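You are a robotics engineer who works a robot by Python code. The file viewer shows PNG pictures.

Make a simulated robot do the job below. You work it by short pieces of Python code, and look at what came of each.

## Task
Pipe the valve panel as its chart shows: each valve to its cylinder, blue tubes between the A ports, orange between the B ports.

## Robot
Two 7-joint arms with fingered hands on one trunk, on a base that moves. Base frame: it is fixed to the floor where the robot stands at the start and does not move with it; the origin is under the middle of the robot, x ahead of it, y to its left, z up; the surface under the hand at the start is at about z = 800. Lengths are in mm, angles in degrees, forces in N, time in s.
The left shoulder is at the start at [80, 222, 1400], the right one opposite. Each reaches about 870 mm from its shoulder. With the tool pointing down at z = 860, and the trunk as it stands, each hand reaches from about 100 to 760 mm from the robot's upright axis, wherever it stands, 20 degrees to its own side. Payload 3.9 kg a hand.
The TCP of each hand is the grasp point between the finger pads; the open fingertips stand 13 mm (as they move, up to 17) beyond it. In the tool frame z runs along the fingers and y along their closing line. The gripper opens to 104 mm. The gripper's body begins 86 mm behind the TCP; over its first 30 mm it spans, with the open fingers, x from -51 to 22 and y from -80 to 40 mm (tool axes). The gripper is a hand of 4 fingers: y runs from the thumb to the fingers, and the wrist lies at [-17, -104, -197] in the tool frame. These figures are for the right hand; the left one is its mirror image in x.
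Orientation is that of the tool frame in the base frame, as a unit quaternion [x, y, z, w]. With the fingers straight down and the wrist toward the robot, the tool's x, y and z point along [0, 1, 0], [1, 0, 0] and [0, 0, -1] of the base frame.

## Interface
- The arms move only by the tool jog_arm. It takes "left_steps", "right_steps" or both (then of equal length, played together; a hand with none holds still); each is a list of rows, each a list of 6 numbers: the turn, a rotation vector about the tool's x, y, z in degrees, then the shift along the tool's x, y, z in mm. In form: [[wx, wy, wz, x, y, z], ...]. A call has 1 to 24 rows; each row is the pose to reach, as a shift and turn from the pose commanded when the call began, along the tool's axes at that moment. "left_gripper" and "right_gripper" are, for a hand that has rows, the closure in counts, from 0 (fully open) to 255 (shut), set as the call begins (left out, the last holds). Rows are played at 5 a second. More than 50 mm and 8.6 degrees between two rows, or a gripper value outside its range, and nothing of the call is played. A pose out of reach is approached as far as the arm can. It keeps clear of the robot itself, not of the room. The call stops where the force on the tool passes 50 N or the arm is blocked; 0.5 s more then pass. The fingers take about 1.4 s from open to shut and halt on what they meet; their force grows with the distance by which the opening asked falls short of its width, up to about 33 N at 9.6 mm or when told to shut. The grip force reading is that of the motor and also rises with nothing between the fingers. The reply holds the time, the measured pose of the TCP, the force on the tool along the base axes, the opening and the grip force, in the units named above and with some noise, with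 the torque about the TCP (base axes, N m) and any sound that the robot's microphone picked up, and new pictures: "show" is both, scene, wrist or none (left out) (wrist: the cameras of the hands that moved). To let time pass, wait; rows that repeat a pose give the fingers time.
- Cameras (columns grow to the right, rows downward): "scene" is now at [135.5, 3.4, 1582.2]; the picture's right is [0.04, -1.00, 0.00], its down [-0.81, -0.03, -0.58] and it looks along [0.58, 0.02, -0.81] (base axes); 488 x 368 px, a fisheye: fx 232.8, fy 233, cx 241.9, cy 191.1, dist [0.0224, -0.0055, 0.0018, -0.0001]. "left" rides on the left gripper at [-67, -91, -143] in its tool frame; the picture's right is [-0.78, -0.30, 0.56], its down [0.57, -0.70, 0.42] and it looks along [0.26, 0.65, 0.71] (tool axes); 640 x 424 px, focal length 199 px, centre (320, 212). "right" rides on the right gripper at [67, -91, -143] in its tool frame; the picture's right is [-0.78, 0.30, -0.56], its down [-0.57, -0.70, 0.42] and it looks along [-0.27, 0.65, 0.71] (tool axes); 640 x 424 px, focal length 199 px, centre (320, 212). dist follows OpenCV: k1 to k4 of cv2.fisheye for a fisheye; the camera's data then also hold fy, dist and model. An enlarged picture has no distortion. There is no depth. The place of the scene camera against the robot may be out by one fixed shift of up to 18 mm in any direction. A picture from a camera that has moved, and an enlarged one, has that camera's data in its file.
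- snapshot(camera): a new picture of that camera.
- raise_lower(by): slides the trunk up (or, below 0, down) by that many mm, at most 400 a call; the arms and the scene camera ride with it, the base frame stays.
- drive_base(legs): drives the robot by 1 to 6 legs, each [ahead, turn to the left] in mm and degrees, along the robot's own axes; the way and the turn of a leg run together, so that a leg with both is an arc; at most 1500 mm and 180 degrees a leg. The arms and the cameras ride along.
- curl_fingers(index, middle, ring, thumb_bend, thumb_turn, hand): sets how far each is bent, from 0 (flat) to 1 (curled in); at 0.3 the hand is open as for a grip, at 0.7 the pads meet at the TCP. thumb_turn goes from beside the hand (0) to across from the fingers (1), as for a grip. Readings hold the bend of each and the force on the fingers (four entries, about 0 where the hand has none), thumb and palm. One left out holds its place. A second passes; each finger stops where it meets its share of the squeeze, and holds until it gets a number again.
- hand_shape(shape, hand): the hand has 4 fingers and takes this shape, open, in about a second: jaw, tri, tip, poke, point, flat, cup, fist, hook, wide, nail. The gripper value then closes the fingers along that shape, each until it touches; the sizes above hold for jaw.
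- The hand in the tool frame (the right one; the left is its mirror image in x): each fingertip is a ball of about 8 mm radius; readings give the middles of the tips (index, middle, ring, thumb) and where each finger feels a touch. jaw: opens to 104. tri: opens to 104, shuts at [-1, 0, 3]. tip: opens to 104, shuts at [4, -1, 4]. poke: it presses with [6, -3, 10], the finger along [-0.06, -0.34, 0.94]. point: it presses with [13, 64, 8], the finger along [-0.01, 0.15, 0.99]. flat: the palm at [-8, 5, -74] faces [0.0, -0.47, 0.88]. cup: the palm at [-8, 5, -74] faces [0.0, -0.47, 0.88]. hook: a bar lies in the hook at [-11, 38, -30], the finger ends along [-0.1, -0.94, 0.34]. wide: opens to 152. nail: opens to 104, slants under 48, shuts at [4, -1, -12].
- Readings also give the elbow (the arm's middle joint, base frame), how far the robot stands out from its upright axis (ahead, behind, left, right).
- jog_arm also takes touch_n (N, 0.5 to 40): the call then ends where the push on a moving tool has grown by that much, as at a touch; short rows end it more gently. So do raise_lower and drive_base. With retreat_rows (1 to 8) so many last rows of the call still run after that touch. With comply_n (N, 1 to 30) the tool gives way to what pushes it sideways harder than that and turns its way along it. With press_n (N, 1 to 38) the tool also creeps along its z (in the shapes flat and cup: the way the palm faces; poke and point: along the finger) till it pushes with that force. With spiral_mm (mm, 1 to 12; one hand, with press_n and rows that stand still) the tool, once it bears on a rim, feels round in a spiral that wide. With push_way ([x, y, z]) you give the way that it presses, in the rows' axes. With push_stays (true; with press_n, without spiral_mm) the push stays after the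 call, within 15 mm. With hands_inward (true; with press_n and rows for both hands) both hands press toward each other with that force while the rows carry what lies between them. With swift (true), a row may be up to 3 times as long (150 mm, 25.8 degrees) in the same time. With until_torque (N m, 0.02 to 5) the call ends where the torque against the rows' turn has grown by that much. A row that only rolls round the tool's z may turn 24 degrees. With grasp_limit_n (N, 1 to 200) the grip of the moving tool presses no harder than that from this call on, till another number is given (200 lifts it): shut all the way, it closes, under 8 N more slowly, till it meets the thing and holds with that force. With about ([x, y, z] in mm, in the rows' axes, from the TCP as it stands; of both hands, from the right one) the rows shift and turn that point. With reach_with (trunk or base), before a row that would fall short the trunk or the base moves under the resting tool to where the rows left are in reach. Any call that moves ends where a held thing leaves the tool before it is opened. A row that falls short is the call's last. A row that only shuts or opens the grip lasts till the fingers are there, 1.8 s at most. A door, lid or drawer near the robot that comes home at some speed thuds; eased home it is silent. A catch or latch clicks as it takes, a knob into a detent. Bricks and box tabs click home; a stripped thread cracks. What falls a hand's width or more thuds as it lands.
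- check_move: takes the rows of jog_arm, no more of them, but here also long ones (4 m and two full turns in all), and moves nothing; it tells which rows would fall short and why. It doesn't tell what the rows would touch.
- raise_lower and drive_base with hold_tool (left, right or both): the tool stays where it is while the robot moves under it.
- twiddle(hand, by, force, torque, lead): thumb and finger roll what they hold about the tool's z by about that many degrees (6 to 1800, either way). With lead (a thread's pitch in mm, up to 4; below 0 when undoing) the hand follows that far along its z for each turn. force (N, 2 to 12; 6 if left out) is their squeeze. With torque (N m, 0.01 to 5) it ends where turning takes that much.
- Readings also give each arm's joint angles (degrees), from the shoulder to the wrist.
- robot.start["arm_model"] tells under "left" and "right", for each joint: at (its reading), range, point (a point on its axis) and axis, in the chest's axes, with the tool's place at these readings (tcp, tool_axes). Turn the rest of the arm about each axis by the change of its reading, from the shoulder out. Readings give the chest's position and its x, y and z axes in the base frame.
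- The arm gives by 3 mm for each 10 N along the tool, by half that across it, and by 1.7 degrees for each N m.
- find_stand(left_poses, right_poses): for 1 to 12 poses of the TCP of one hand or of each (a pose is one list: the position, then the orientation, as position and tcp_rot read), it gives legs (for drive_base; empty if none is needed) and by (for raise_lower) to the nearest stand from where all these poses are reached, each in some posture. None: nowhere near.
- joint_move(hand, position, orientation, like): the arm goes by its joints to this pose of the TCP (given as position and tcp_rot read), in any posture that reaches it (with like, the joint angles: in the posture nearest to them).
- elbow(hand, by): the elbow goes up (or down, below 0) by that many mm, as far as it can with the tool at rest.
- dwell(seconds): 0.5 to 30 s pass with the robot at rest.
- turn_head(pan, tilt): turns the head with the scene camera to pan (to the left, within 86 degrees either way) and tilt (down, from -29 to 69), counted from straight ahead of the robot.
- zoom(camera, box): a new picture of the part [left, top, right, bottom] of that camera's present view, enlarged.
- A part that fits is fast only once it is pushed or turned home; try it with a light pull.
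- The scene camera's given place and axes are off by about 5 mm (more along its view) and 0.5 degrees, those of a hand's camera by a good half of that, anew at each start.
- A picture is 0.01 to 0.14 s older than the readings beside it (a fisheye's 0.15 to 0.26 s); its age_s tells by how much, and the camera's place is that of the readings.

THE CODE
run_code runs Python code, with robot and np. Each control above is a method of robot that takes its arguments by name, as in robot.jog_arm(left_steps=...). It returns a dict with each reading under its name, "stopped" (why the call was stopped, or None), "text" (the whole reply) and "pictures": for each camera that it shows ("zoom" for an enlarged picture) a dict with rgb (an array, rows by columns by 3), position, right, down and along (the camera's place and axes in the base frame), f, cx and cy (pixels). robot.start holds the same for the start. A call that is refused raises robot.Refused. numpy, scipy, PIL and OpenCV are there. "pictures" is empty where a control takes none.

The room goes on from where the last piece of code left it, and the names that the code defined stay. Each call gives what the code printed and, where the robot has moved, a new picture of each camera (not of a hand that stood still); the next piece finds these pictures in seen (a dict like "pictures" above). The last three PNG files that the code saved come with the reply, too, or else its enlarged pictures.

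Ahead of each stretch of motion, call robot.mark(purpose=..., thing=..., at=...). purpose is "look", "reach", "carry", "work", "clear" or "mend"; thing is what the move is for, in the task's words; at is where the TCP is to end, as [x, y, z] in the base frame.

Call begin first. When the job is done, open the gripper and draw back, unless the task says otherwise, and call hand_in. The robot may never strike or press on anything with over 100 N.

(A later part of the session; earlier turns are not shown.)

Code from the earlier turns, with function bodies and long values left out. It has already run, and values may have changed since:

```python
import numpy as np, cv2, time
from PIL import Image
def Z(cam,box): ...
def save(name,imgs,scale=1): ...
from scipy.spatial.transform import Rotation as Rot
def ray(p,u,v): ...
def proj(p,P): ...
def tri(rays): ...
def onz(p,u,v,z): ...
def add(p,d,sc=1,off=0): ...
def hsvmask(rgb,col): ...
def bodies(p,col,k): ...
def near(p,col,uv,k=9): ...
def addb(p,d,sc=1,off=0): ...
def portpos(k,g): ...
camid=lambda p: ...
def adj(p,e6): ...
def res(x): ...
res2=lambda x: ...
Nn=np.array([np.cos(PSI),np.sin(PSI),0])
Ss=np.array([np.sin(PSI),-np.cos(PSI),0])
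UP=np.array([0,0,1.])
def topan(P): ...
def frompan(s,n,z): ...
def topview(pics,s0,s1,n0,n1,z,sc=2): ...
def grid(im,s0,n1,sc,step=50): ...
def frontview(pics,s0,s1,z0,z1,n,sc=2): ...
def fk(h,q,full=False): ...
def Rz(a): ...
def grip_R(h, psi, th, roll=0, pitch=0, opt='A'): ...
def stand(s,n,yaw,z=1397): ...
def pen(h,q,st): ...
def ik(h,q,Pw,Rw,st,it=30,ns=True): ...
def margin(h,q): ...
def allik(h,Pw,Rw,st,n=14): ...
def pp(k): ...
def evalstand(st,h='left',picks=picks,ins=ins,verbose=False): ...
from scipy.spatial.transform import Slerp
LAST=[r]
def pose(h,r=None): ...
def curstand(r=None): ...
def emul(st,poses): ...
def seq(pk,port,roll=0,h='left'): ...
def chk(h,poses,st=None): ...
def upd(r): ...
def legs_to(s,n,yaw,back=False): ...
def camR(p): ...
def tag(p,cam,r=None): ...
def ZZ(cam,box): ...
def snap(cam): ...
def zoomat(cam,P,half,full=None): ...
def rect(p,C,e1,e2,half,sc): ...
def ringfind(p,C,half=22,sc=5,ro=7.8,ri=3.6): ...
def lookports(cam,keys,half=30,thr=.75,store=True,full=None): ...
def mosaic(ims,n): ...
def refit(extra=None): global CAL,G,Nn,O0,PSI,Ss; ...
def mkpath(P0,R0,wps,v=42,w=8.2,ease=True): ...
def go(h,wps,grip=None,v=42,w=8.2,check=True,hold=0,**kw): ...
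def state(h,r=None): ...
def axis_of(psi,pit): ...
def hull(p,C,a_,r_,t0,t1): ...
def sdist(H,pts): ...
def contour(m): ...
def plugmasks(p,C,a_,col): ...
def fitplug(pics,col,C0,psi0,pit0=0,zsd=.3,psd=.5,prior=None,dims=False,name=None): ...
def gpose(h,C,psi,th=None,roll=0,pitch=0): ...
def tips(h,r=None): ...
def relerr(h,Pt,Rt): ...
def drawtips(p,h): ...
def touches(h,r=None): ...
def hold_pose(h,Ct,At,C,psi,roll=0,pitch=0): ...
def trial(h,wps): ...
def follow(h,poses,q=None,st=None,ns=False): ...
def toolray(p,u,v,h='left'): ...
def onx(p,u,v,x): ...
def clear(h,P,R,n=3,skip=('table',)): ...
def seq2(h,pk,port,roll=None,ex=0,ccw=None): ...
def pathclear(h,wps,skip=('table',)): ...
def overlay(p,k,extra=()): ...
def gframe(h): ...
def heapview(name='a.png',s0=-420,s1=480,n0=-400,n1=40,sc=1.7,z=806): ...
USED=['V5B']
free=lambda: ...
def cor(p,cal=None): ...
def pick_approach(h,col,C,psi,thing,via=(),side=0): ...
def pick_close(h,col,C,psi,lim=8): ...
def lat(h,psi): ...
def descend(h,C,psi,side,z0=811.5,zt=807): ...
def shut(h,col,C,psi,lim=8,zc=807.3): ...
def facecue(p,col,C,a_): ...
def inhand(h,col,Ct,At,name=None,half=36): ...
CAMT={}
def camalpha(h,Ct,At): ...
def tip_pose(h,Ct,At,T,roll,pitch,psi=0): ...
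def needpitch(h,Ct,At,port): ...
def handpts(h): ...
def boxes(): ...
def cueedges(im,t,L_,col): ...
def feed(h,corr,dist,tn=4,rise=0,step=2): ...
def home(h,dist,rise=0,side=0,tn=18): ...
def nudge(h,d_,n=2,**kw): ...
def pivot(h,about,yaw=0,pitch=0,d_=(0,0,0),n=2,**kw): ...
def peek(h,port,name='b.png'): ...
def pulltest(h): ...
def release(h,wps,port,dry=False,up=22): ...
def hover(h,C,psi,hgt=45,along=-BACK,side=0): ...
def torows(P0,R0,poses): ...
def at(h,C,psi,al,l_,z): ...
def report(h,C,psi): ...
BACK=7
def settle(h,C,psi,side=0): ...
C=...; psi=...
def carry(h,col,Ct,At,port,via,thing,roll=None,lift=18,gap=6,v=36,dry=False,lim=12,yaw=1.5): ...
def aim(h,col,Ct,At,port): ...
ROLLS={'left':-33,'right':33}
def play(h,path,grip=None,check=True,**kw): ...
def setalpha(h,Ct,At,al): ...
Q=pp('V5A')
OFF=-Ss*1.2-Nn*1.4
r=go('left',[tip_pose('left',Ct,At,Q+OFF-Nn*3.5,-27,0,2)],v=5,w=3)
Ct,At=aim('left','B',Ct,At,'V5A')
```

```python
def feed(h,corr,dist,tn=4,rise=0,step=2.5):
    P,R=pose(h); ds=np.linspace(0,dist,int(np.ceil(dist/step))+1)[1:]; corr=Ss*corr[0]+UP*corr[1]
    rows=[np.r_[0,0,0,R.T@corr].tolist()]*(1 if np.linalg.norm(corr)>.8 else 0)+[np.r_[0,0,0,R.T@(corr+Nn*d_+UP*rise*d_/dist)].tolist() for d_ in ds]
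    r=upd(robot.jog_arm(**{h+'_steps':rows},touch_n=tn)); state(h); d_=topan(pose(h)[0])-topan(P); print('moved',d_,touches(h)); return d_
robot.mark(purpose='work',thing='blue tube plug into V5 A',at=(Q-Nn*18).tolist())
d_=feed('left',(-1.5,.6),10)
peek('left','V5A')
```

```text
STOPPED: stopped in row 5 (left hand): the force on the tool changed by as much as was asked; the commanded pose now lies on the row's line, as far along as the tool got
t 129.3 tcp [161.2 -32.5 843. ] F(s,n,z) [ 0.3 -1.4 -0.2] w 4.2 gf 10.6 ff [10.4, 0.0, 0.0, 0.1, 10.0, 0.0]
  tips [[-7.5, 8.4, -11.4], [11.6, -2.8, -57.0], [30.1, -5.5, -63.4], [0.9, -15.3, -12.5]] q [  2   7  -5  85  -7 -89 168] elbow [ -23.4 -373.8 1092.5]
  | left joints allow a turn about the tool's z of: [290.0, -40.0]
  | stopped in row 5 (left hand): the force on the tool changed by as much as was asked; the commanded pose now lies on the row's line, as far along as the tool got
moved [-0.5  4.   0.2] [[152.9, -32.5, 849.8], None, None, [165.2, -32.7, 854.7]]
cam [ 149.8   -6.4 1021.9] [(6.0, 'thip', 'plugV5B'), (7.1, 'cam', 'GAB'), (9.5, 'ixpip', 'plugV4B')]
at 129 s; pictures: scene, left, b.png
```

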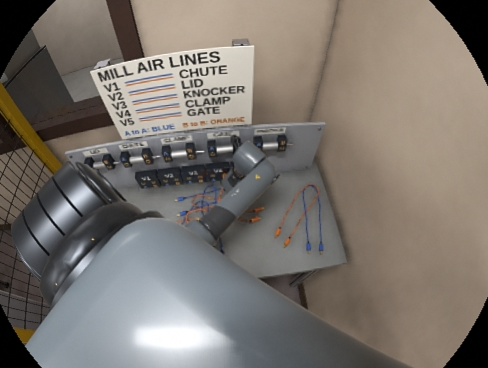

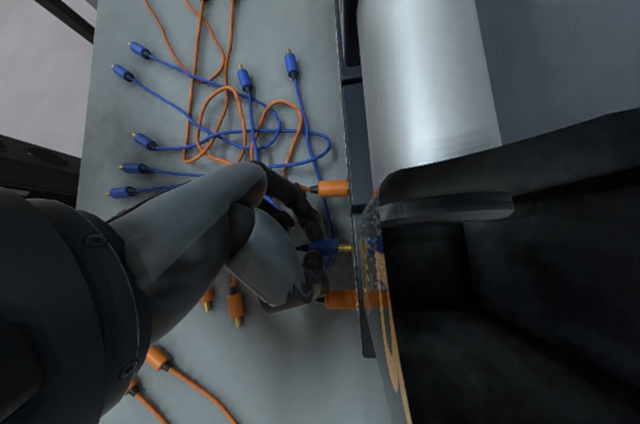

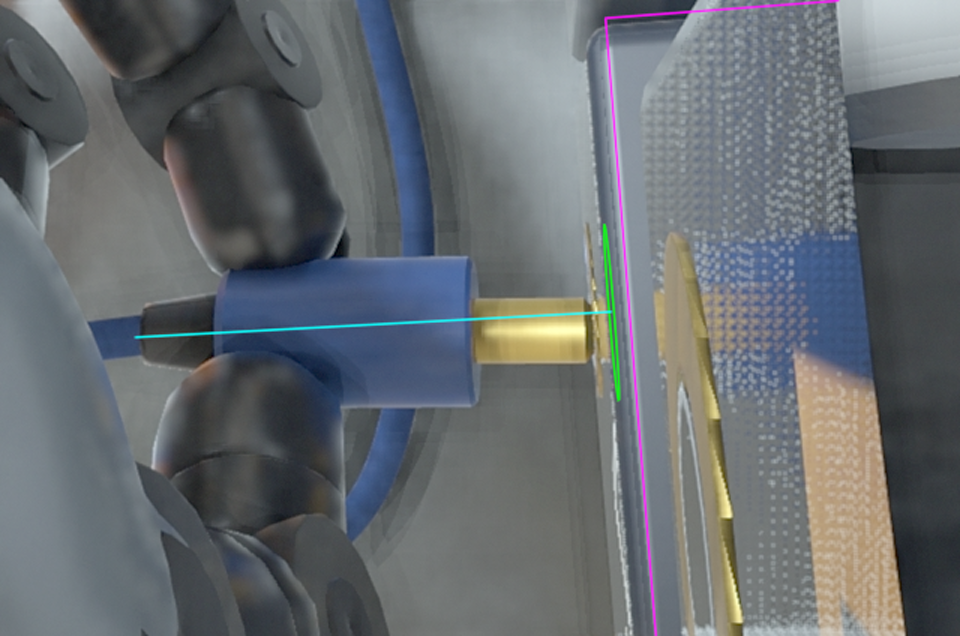

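```python
P,R=pose('left'); tipw=Q+OFF
r=pivot('left',tipw,3,0,(-2.4,-1.5,1.5),n=2)
Ct,At=aim('left','B',Ct,At,'V5A')
```

```text
t 130.1 tcp [160.3 -32.8 843.6] F(s,n,z) [1.5 0.5 0.6] w 3.6 gf 5.5 ff [8.0, 0.0, 0.1, 0.1, 6.9, 0.0]
  tips [[-7.6, 6.7, -10.6], [11.6, -2.8, -57.0], [30.1, -5.5, -63.4], [0.9, -15.3, -12.5]] q [  2   6  -4  85  -7 -90 170] elbow [ -18.1 -376.6 1093. ]
  | left joints allow a turn about the tool's z of: [290.0, -30.0]
moved [-0.9 -0.3  0.6] [[151.9, -33.1, 850.7], None, None, [164.1, -33.6, 855.2]]
inhand: C [158.7 -23.7 853.7] psi -1.0 pit 3.5 cost 32.3 tip [159.1  -1.1 855.1] Ct [-10.5  -7.1  -5. ] d 0.81 alpha 5.9 (was 3.5) pinch at -9.7
port [159.1   0.  855.1] touch [[151.9, -33.1, 850.7], None, None, [164.1, -33.6, 855.2]]
at 130 s; pictures: scene, a.png
```

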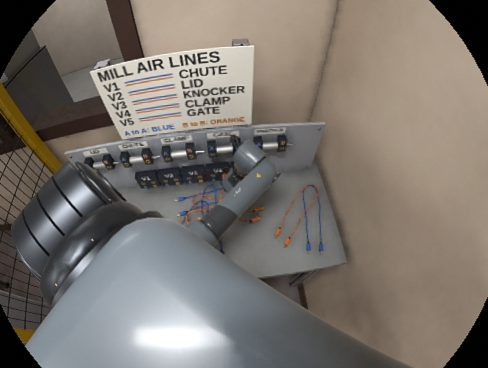

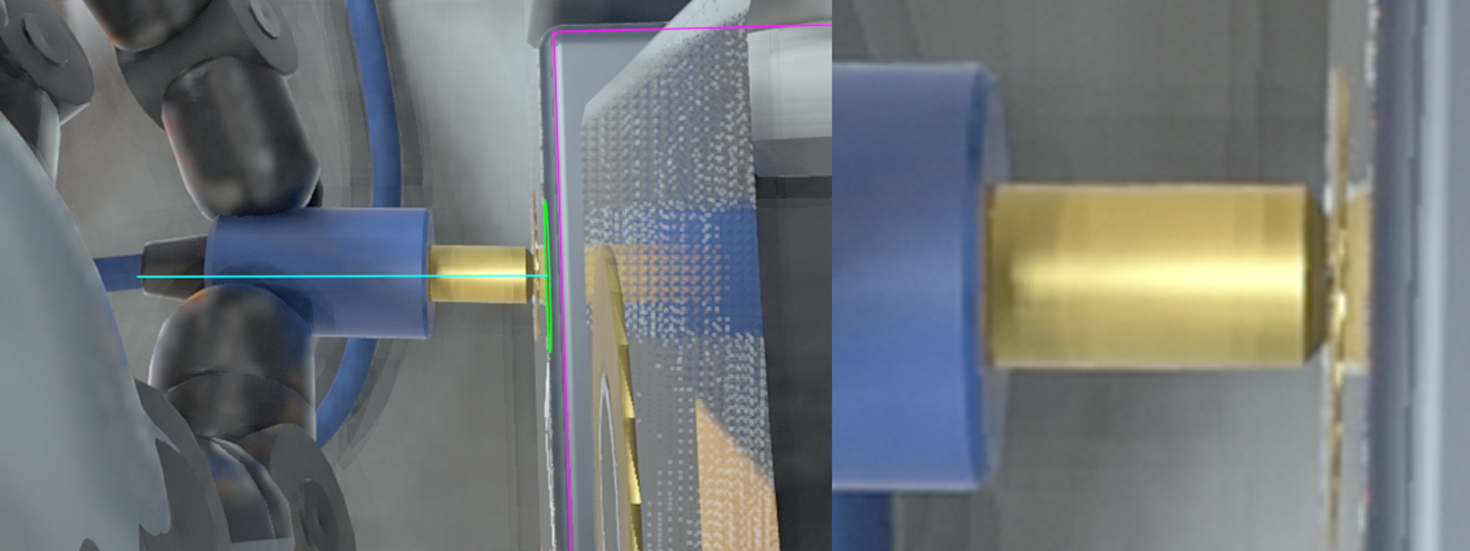

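```python
def spiral(h,press=17,mm=3):
    P,R=pose(h); t0=LAST[0]['t']
    r=upd(robot.jog_arm(**{h+'_steps':[[0]*6]*2,h+'_gripper':255},grasp_limit_n=20,press_n=press,spiral_mm=mm,push_way=(R.T@Nn).tolist())); state(h)
    print('moved',topan(pose(h)[0])-topan(P),touches(h),'took',round(r['t']-t0,1)); return 'snap' in r['text']
ok=spiral('left'); peek('left','V5A')
```

```text
STOPPED: stopped in row 2 (left hand): it sank and bears again, or is held from two sides; the commanded pose is now the measured one
t 136.6 tcp [158.2 -19.8 844.6] F(s,n,z) [ 0.8 -1.9  1.2] w 0.1 gf 20.5 ff [22.7, 0.1, 0.0, 0.1, 23.0, 0.0]
  tips [[-7.6, 6.7, -10.6], [10.4, -2.3, -57.7], [30.1, -5.5, -63.4], [6.4, -10.5, -13.9]] q [  4   0   2  82 -15 -87 174] elbow [   6.2 -386.  1090. ]
  | left joints allow a turn about the tool's z of: [300.0, -10.0]
  | the left tool went since the first touch: [8.7, 5.5, 0.3]
  | stopped in row 2 (left hand): it sank and bears again, or is held from two sides; the commanded pose is now the measured one
moved [-2.1 13.   1. ] [[152.2, -22.1, 849.9], None, None, [163.0, -22.6, 853.3]] took 6.5
cam [ 142.    -7.  1024.6] [(2.7, 'thip', 'valves'), (5.9, 'ixpip', 'plugV4B'), (10.2, 'thip', 'plugV5B')]
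at 137 s; pictures: scene, left, b.png
```

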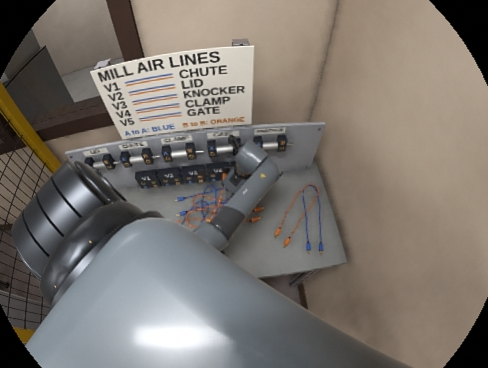

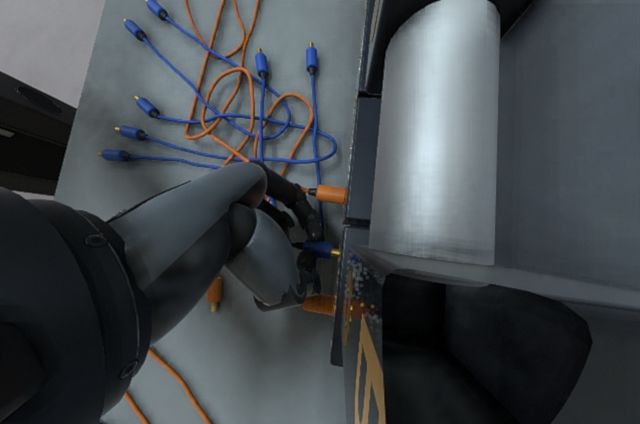

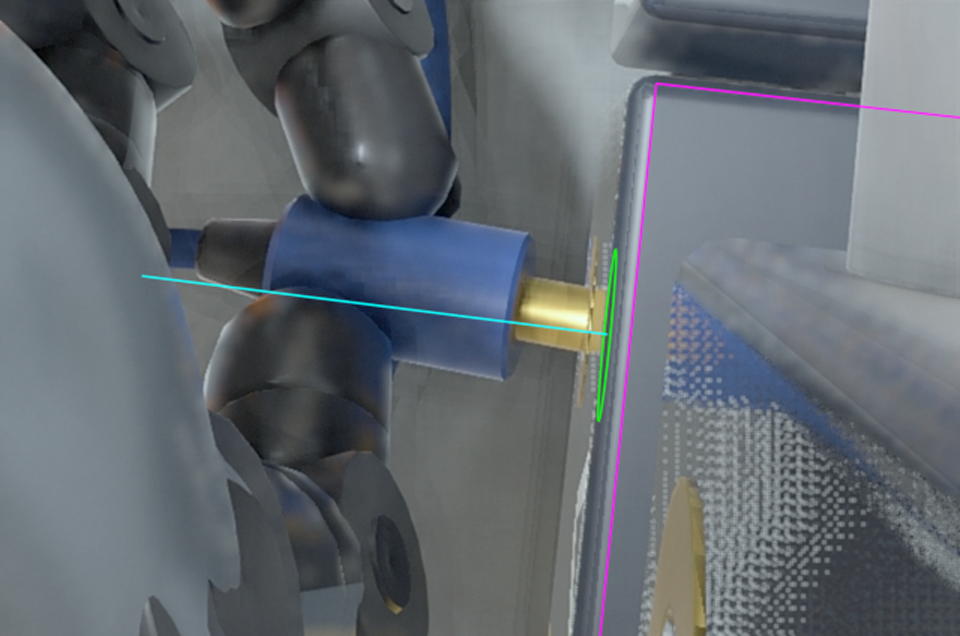

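```python
def home(h,dist,rise=0,side=0,tn=20,comply=None,hold=0):
    P,R=pose(h); ds=np.r_[np.zeros(hold),np.linspace(0,dist,int(np.ceil(dist/2))+1)[1:]]
    rows=[np.r_[0,0,0,R.T@(Nn*d_+(UP*rise+Ss*side)*min(1,d_/4))].tolist() for d_ in ds]
    kw={'comply_n':comply} if comply else {}
    r=upd(robot.jog_arm(**{h+'_steps':rows,h+'_gripper':255},grasp_limit_n=20,touch_n=tn,**kw)); state(h); d_=topan(pose(h)[0])-topan(P)
    print('moved',d_,'turn',(np.degrees(Rot.from_matrix(pose(h)[1]@R.T).as_rotvec())@np.c_[Ss,Nn,UP]).round(1),touches(h)); return 'snap' in r['text']
ok=home('left',15,2.2,.8); peek('left','V5A')
```

```text
STOPPED: stopped in row 8 (left hand): the force on the tool changed by as much as was asked; the commanded pose now lies on the row's line, as far along as the tool got
t 138.9 tcp [158.5 -18.  844.6] F(s,n,z) [ 1.8 -6.2  0.6] w 0.0 gf 20.0 ff [23.0, 0.1, 0.0, 0.0, 23.1, 0.1]
  tips [[-7.6, 6.7, -10.6], [10.4, -2.3, -57.7], [30.1, -5.5, -63.4], [7.4, -10.3, -14.5]] q [  6   0   3  80 -16 -87 173] elbow [  14.7 -382.  1094.2]
  | left joints allow a turn about the tool's z of: [290.0, -20.0]
  | stopped in row 8 (left hand): the force on the tool changed by as much as was asked; the commanded pose now lies on the row's line, as far along as the tool got
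moved [0.3 1.8 0. ] turn [-0.5 -0.   0.2] [[152.0, -19.8, 850.0], None, None, [162.8, -23.0, 853.9]]
cam [ 142.3   -3.6 1024.5] [(0.5, 'thip', 'valves'), (4.3, 'ixpip', 'plugV4B'), (9.8, 'cam', 'GAB')]
at 139 s; pictures: scene, b.png
```

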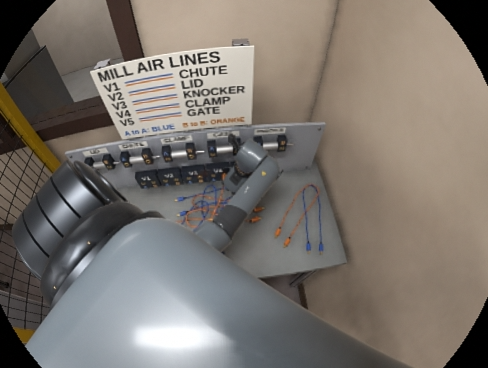

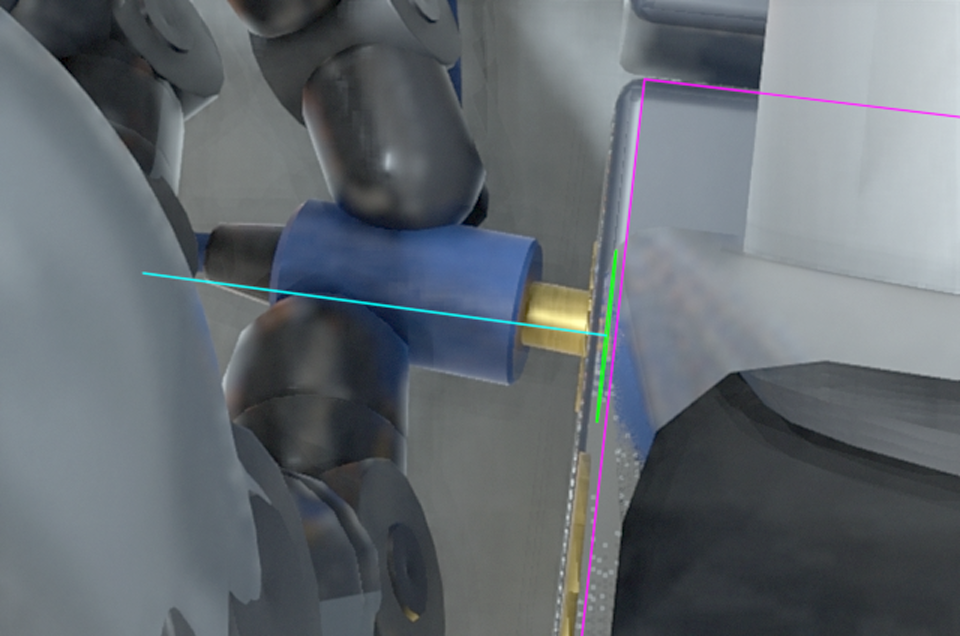

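```python
r=nudge('left',(1.3,-3,3.4),3,left_gripper=255,grasp_limit_n=4)
Ct,At=aim('left','B',Ct,At,'V5A')
```

```text
t 140.0 tcp [159.7 -20.6 847.3] F(s,n,z) [ 1.7 -4.7 -0.9] w 0.1 gf 4.6 ff [9.9, 0.1, 0.0, 0.0, 10.1, 0.0]
  tips [[-8.7, 7.0, -10.4], [11.1, -2.1, -56.7], [30.1, -5.5, -63.4], [3.9, -13.3, -11.9]] q [  5  -1   3  82 -16 -87 172] elbow [  16.  -385.3 1096.1]
  | left joints allow a turn about the tool's z of: [290.0, -10.0]
moved [ 1.2 -2.6  2.7] [[153.2, -22.8, 852.3], None, None, [164.5, -21.3, 856.0]]
inhand: C [152.7 -16.2 853.9] psi -22.3 pit 13.5 cost 47.7 tip [161.    4.2 859.1] Ct [-9.4 -0.3 -4.9] d 1.74 alpha 12.6 (was 6.6) pinch at -2.9
port [159.1   0.  855.1] touch [[153.2, -22.8, 852.3], None, None, [164.5, -21.3, 856.0]]
at 140 s; pictures: scene, left, a.png
```

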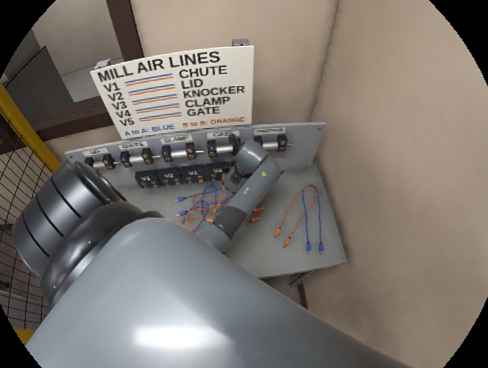

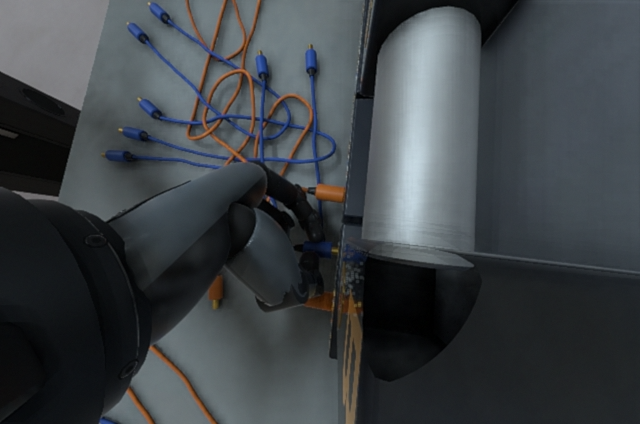

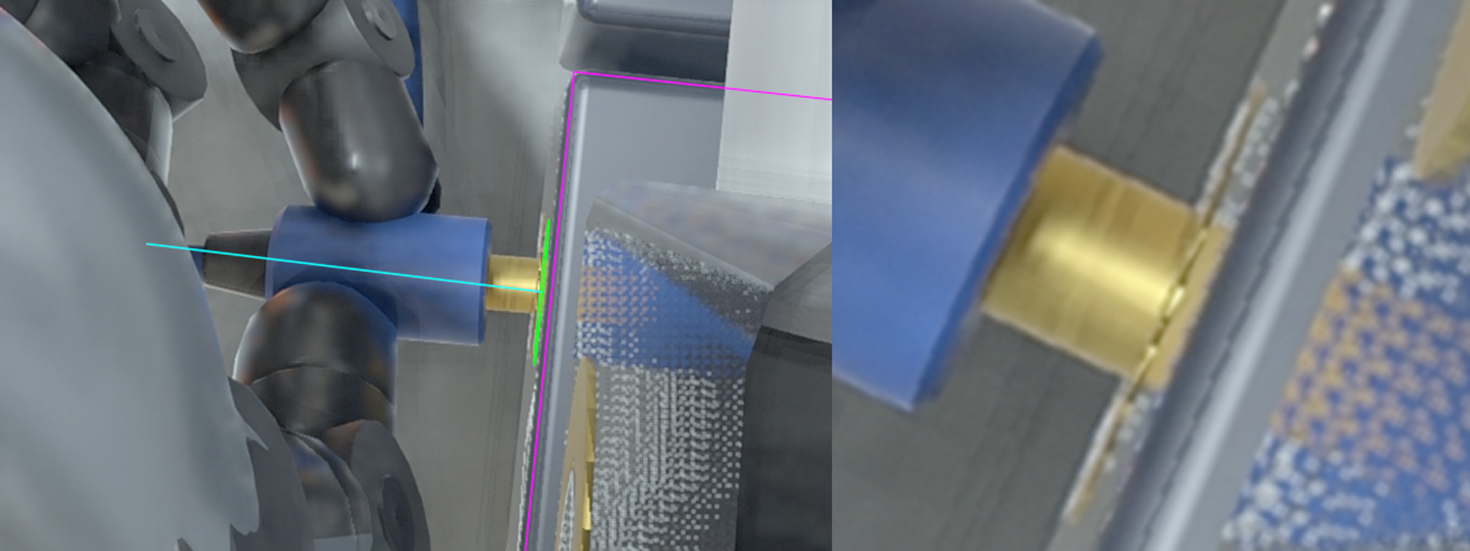

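```python
def home(h,dist,rise=0,side=0,tn=18,sag=.17,hold=0,lim=16):
    P,R=pose(h); ds=np.r_[np.zeros(hold),np.linspace(0,dist,int(np.ceil(dist/2.2))+1)[1:]]
    rows=[np.r_[0,0,0,R.T@(Nn*d_+UP*sag*d_+(UP*rise+Ss*side)*min(1,d_/4))].tolist() for d_ in ds]
    r=upd(robot.jog_arm(**{h+'_steps':rows,h+'_gripper':255},grasp_limit_n=lim,touch_n=tn)); state(h); d_=topan(pose(h)[0])-topan(P)
    print('moved',d_,'turn',(np.degrees(Rot.from_matrix(pose(h)[1]@R.T).as_rotvec())@np.c_[Ss,Nn,UP]).round(1),touches(h)); return 'snap' in r['text']
ok=home('left',13,0,-.6); peek('left','V5A')
```

```text
t 141.6 tcp [160.5 -11.7 850.2] F(s,n,z) [  2.1 -16.   -1.7] w 0.1 gf 15.8 ff [25.4, 0.0, 0.0, 0.1, 17.5, 0.0]
  tips [[-8.7, 7.0, -10.4], [10.6, -2.1, -56.8], [29.6, -4.0, -64.0], [5.9, -12.0, -13.2]] q [  7   0   4  80 -16 -88 172] elbow [  18.  -379.6 1095.9]
  | left joints allow a turn about the tool's z of: [290.0, -20.0]
  | heard: snap
moved [0.7 9.  2.9] turn [-0.4  0.2  0.6] [[153.8, -12.3, 854.1], None, None, [165.4, -13.0, 858.0]]
cam [ 144.8    2.9 1030.1] [(-5.9, 'thip', 'valves'), (-1.9, 'ixpip', 'plugV4B'), (8.5, 'cam', 'board')]
at 142 s; pictures: scene, left, b.png
```

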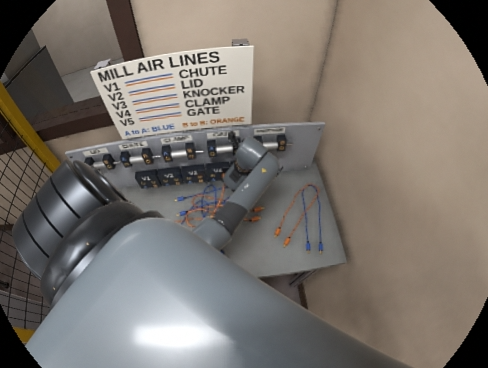

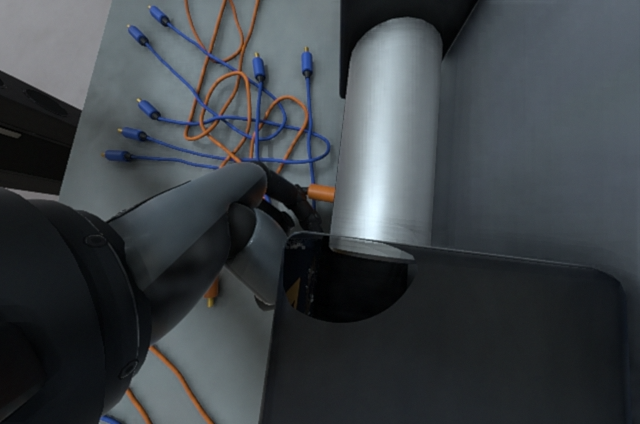

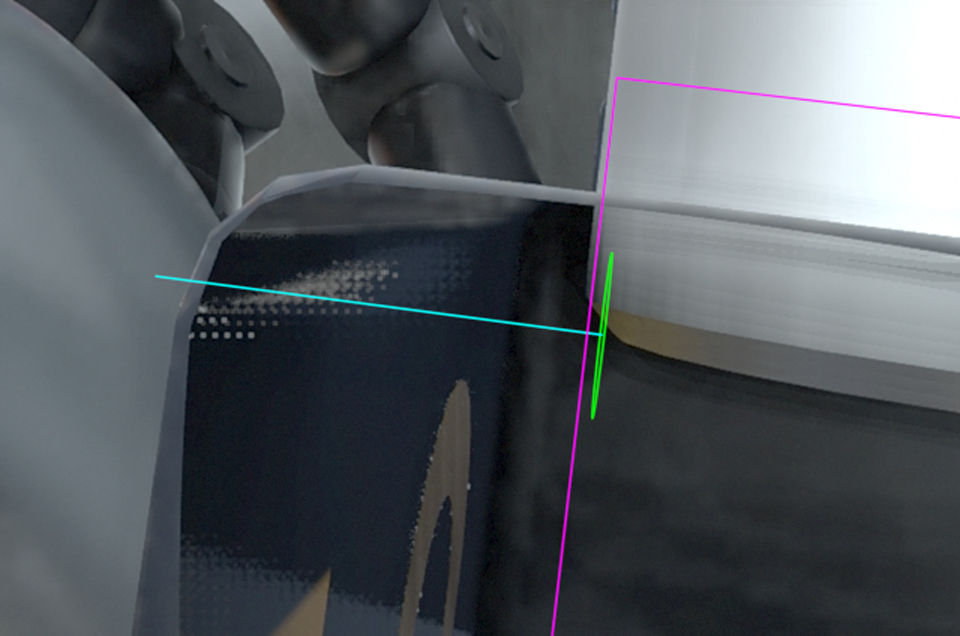

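```python
def handheap(h,name,s0=-300,s1=400,n0=-380,n1=20,sc=2,z=806):
    tl=[cor(ZZ(h,[u,v,u+213,v+141])) for u in(0,213,427) for v in(0,141,283)]
    Image.fromarray(grid(topview(tl,s0,s1,n0,n1,z,sc),s0,n1,sc)).save(name)
if pulltest('left'):
    USED.append('V5A')
    C0=frompan(1,-276,807)
    r=release('left',[gpose('left',frompan(90,-180,915),-85),hover('left',C0,-182,40,-BACK,-5)],'V5 A'); state('left')
    C,psi,pit,cst=fitplug([zoomat('left',C0,40)],'B',C0,-182,name='a.png'); print(topan(C),psi,cst)
    heapview('b.png',-150,480,-400,40,2.2)
```

```text
pull: F [ 0.8  3.1 -4.2] moved [ 0.1 -1.4 -0.5] []
clear (45.3, 'thip', 'valves') 28
t 150.4 tcp [ -22.6 -271.6  832.8] F(s,n,z) [ 0.4  0.3 -0.1] w 26.8 gf 0.0 ff [0.0, 0.0, 0.0, 0.1, 0.0, 0.0]
  tips [[-9.1, 18.8, -12.0], [11.5, -3.3, -45.3], [30.0, -7.0, -53.5], [-1.2, -20.7, -13.0]] q [-37  70 -30  94 -42  31  91] elbow [-288.1 -333.8 1289.7]
  | left joints allow a turn about the tool's z of: [360.0, -180.0]
[  13.  -260.1  806.9] -215.96670684750276 25.65469224958728
at 150 s; pictures: scene, left, a.png, b.png
```

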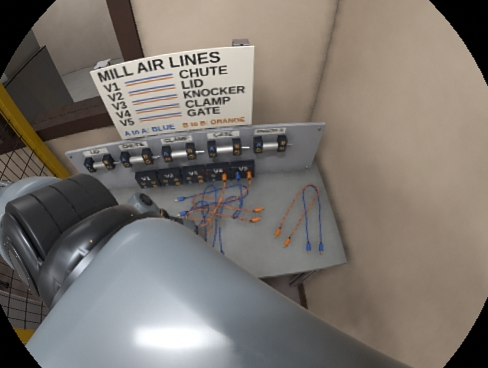

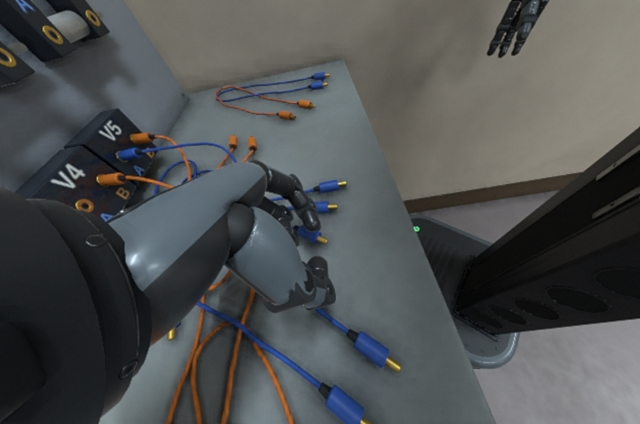

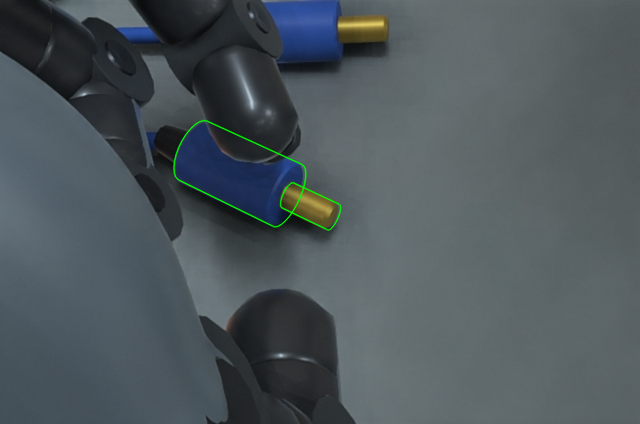

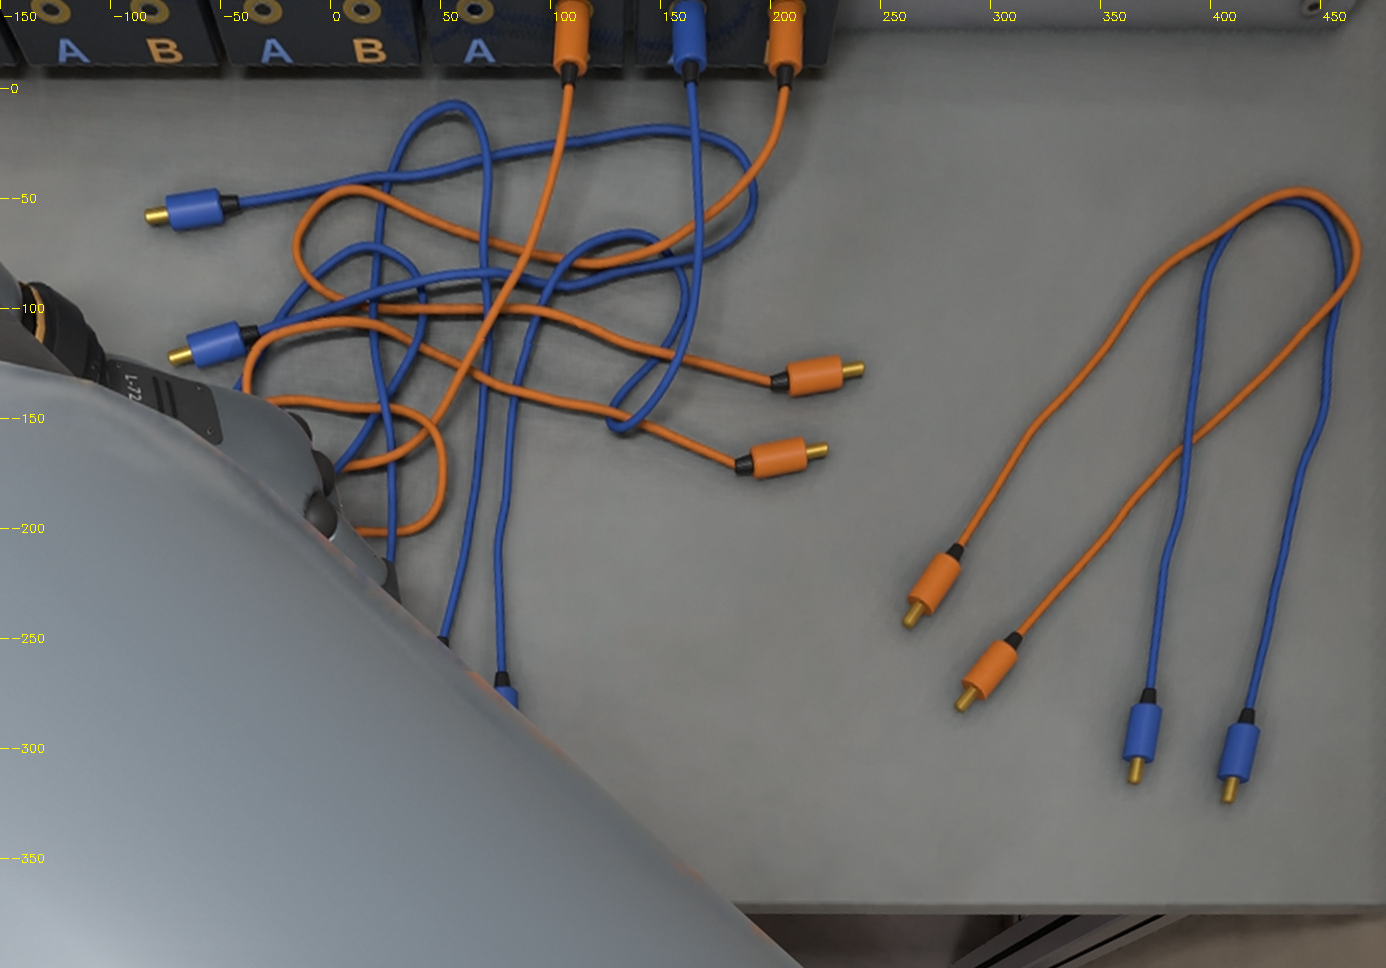

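```python
def localview(h,name,C,rad=110,sc=4.5,z=806,extra=None):
    fl=snap(h); s,n,_=topan(C); tl=[]
    for ds in(-.5,.5):
        for dn in(-.5,.5): tl.append(cor(zoomat(h,frompan(s+ds*rad,n+dn*rad,z),75,fl)))
    tl.append(cor(fl)); ss=np.arange(s-rad,s+rad,1/sc); 
    im=topview(tl[:4],s-rad,s+rad,n-rad,n+rad,z,sc); im2=topview(tl[4:],s-rad,s+rad,n-rad,n+rad,z,sc); k=im.sum(2)==0; im[k]=im2[k]
    im=np.clip(255*(im/255.)**.75,0,255).astype(np.uint8)
    if extra: extra(im,lambda P:(int((topan(P)[0]-s+rad)*sc),int((n+rad-topan(P)[1])*sc)),sc)
    Image.fromarray(grid(im,s-rad,n+rad,sc,20)).save(name); return fl
fl=localview('left','a.png',frompan(-10,-255,807),130,4)
for nm,c0,ps in(('B3b',(47,-272),175),('B4a',(80,-286),185),('B1b',(-100,-305),150)):
    try:
        C_,p_,_,cst=fitplug([zoomat('left',frompan(*c0,807),45,fl)],'B',frompan(*c0,807),ps); print(nm,topan(C_),round(p_,1),round(cst,1))
    except AssertionError as ex: print(nm,ex)
```

```text
B3b [  47.3 -272.8  807. ] 171.3 19.3
B4a [  78.4 -289.   806.9] 179.7 14.2
B1b [ -95.3 -302.2  807. ] 141.9 5.1
at 150 s; pictures: a.png
```

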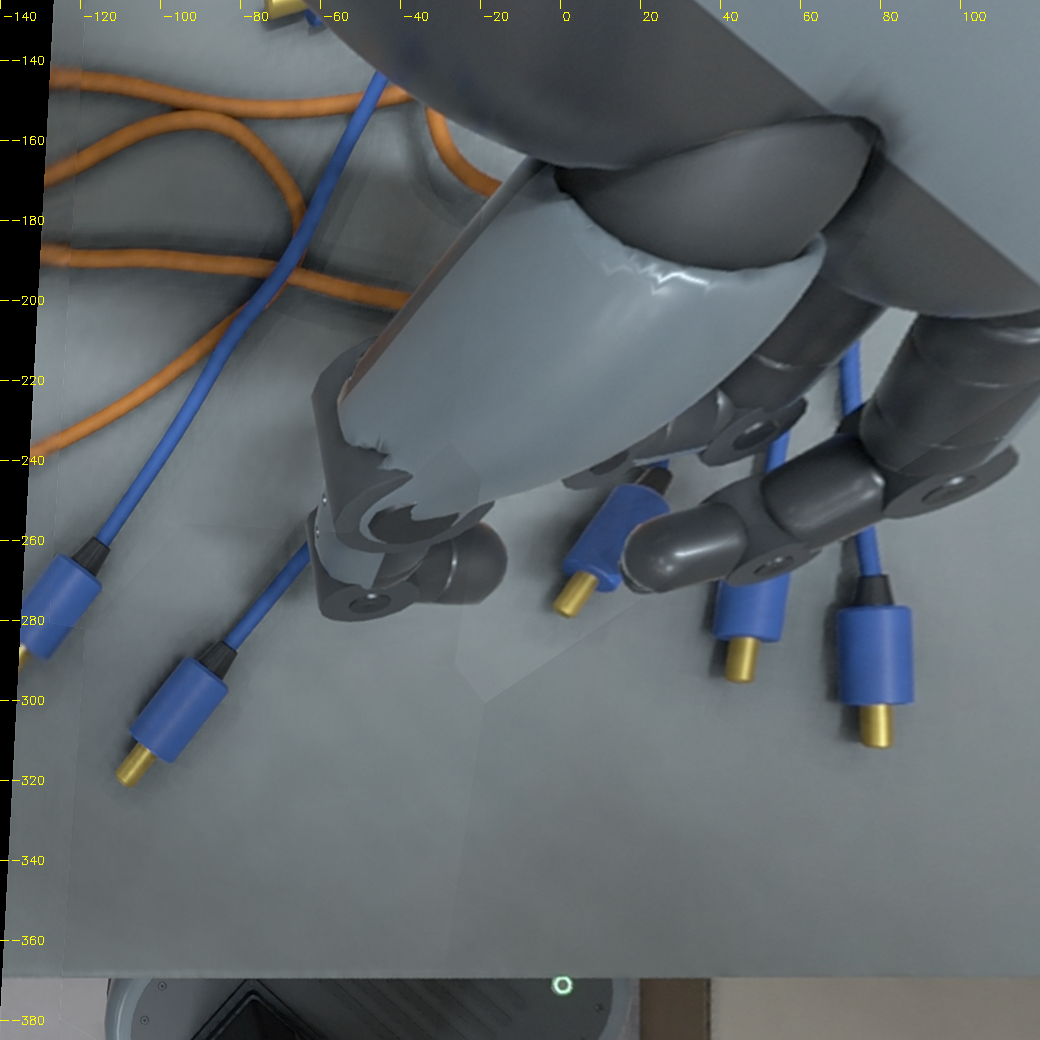

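```python
robot.mark(purpose='reach',thing='blue tube plug for V4 A',at=C.tolist())
gp=lambda h,s,n,z,psi: gpose(h,frompan(s,n,z),psi)
r=go('left',[gp('left',16,-243,830,-184),gp('left',18,-241,813,-184)],v=14,touch_n=4); report('left',C,-184)
save('a.png',[zoomat('left',C,70)])
if not r['stopped']:
    r=play('left',[gp('left',18-d_,-241,813,-184) for d_ in (5,11,17)],check=False,touch_n=4); report('left',C,-184)
    C2,psi2,pit,cst=fitplug([zoomat('left',C,50)],'B',C-Ss*6,-200,name='b.png'); print(topan(C2),psi2,cst)
```

```text
tips z [814.9 816.2] lat [ 27.5 -12.6] along [-20.  -16.7] None [0.0, 0.0, 0.1, 0.0, 0.0, 0.1]
tips z [812.6 813.8] lat [  6.8 -33.4] along [-19.3 -16.1] None [0.1, 0.0, 0.0, 0.1, 0.0, 0.1]
[   4.9 -259.2  806.9] -174.44908573733238 5.777487149101297
at 155 s; pictures: scene, left, a.png, b.png
```

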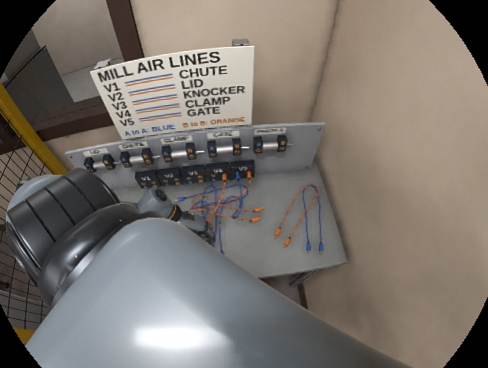

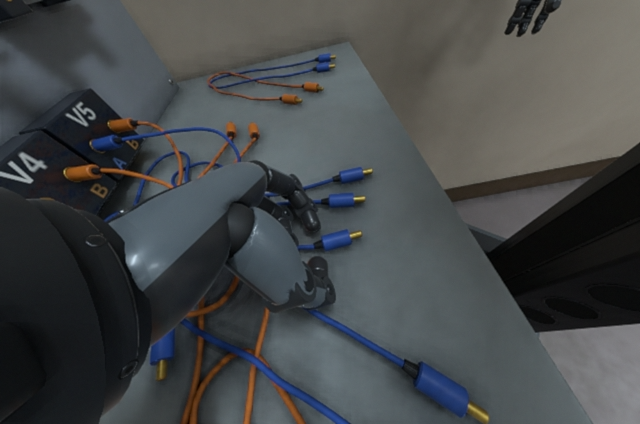

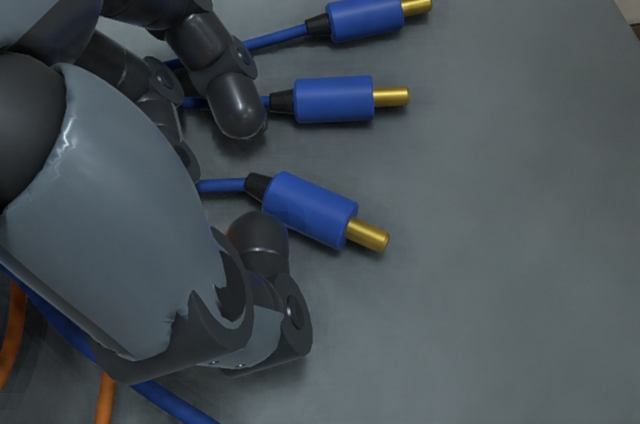

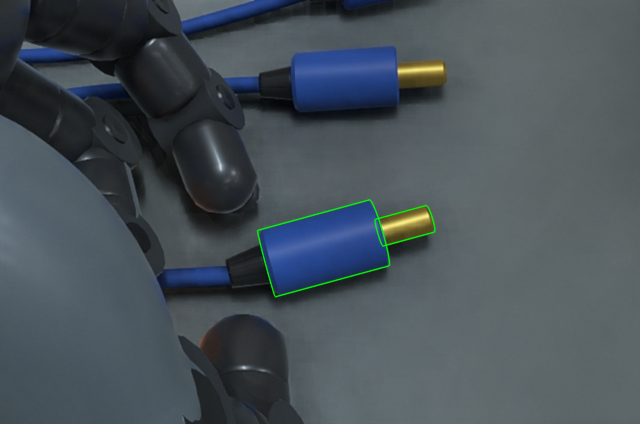

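```python
BACK=6; C,psi=C2,psi2
def settle(h,C,psi,side=0,turn=True):
    T=tips(h)[[0,3]].mean(0); P,R=pose(h); a_=axis_of(psi,0); l_=lat(h,psi)
    R2=gpose(h,C,psi)[1] if turn else R; Tt=R.T@(T-P)
    T2=T+a_*(-BACK-(T-C)@a_)+l_*(side-(T-C)@l_); z1=min(T[2],C[2]+5.5)
    an=np.degrees(Rot.from_matrix(R.T@R2).magnitude()); n=int(np.ceil(max(np.linalg.norm(T2-T)/5,an/5,(T[2]-z1)/5,1))); sl=Slerp([0,1],Rot.from_matrix([R,R2])); path=[]
    for i in range(1,n+1):
        Ri=sl(i/n).as_matrix(); Ti=T+(T2-T)*min(1,1.3*i/n); Ti[2]=T[2]+(z1-T[2])*i/n; path.append((Ti-Ri@Tt,Ri))
    for zz in np.arange(z1-2.2,C[2]-4,-2.2): path.append((np.r_[T2[:2],zz]-R2@Tt,R2))
    r=play(h,path,check=False,touch_n=3); report(h,C,psi)
    return tips(h)[[0,3],2].mean()-(C[2]-807)
if settle('left',C,psi-3,-3.5)<810.5: Ct,At,C,psi=shut('left','B',C,psi)
else: save('b.png',[zoomat('left',C,70)])
```

```text
STOPPED: stopped in row 6 (left hand): the force on the tool changed by as much as was asked; the commanded pose now lies on the row's line, as far along as the tool got
tips z [811.3 812.6] lat [ 17.5 -22.6] along [-8.1 -4.7] None [0.0, 0.0, 0.0, 0.0, 0.1, 0.1]
at 156 s; pictures: scene, left, b.png
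```

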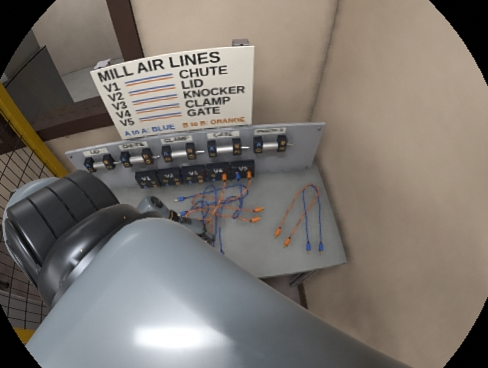

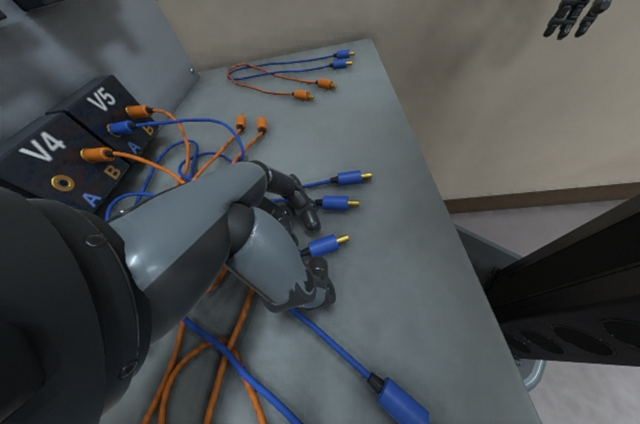

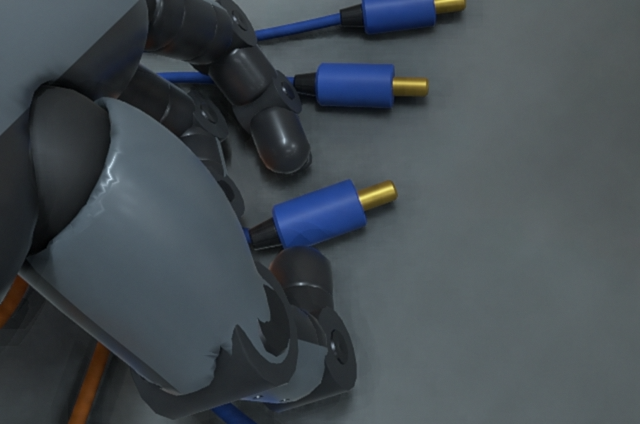

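```python
P,R=pose('left')
r=upd(robot.jog_arm(left_steps=[[0]*6]*3,press_n=4,push_way=(R.T@-UP).tolist())); report('left',C,psi); print(r.get('left_touch'),r['left_ft_force'],r['left_wrist_torque'])
C2,psi2,pit,cst=fitplug([zoomat('left',C,50)],'B',C,-165,name='b.png'); print(topan(C2),psi2,cst)
```

```text
tips z [811.  812.3] lat [ 17.8 -22.4] along [-7.3 -6. ] None [0.1, 0.0, 0.0, 0.1, 0.0, 0.1]
None [0.3, -0.2, 2.0] [0.09, -0.12, -0.05]
[   3.7 -258.6  806.9] -162.83660286303288 7.33031332837977
at 157 s; pictures: scene, b.png
```

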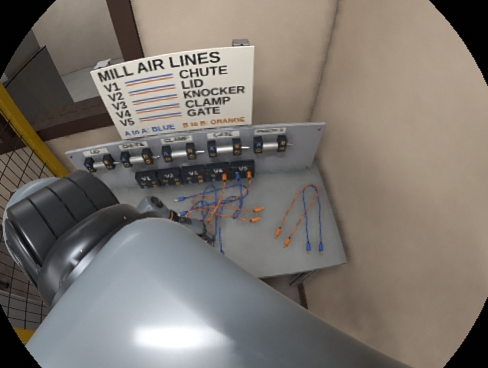

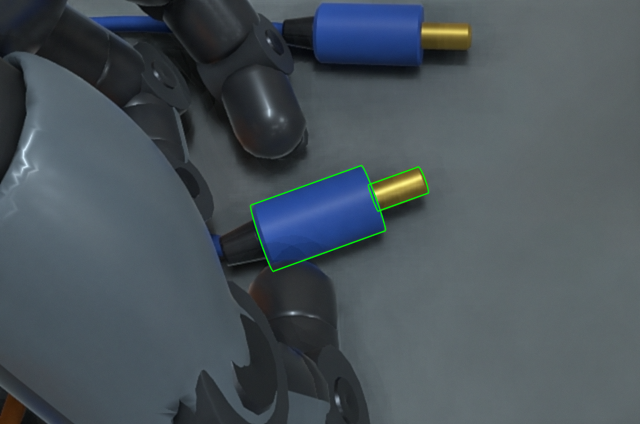

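```python
TH=21; C,psi=C2,psi2
if settle('left',C,-169,-3.5)<810.3: Ct,At,C,psi=shut('left','B',C,psi)
else: save('b.png',[zoomat('left',C,70)])
TH=25
```

```text
STOPPED: stopped in row 5 (left hand): the force on the tool changed by as much as was asked; the commanded pose now lies on the row's line, as far along as the tool got
tips z [808.9 808.9] lat [ 17.5 -23.6] along [-9.2 -7.4] [None, None, None, [-15.1, -252.2, 800.4]] [0.0, 0.1, 0.0, 0.0, 0.6, 0.0]
t 160.7 tcp [  -0.8 -252.2  794.8] F(s,n,z) [ 0.5 -0.7  3.8] w 6.4 gf 7.9 ff [8.7, 0.1, 0.0, 0.1, 11.7, 0.0]
  tips [[-7.6, 7.6, -11.9], [10.4, -3.3, -52.0], [29.4, -6.3, -60.1], [0.1, -17.0, -14.1]] q [-35  60 -31  90 -41  21  91] elbow [-279.2 -356.7 1250.9]
  | left joints allow a turn about the tool's z of: [290.0, -180.0]
[[3.2, -252.7, 808.6], None, None, [-11.3, -251.6, 807.1]]
plug [  -1.4 -256.7  807.2] -164.8 11.5
[ -7.9  -3.4 -10.1] [-0.91, -0.198, 0.363]
at 161 s; pictures: scene, left, b.png
```

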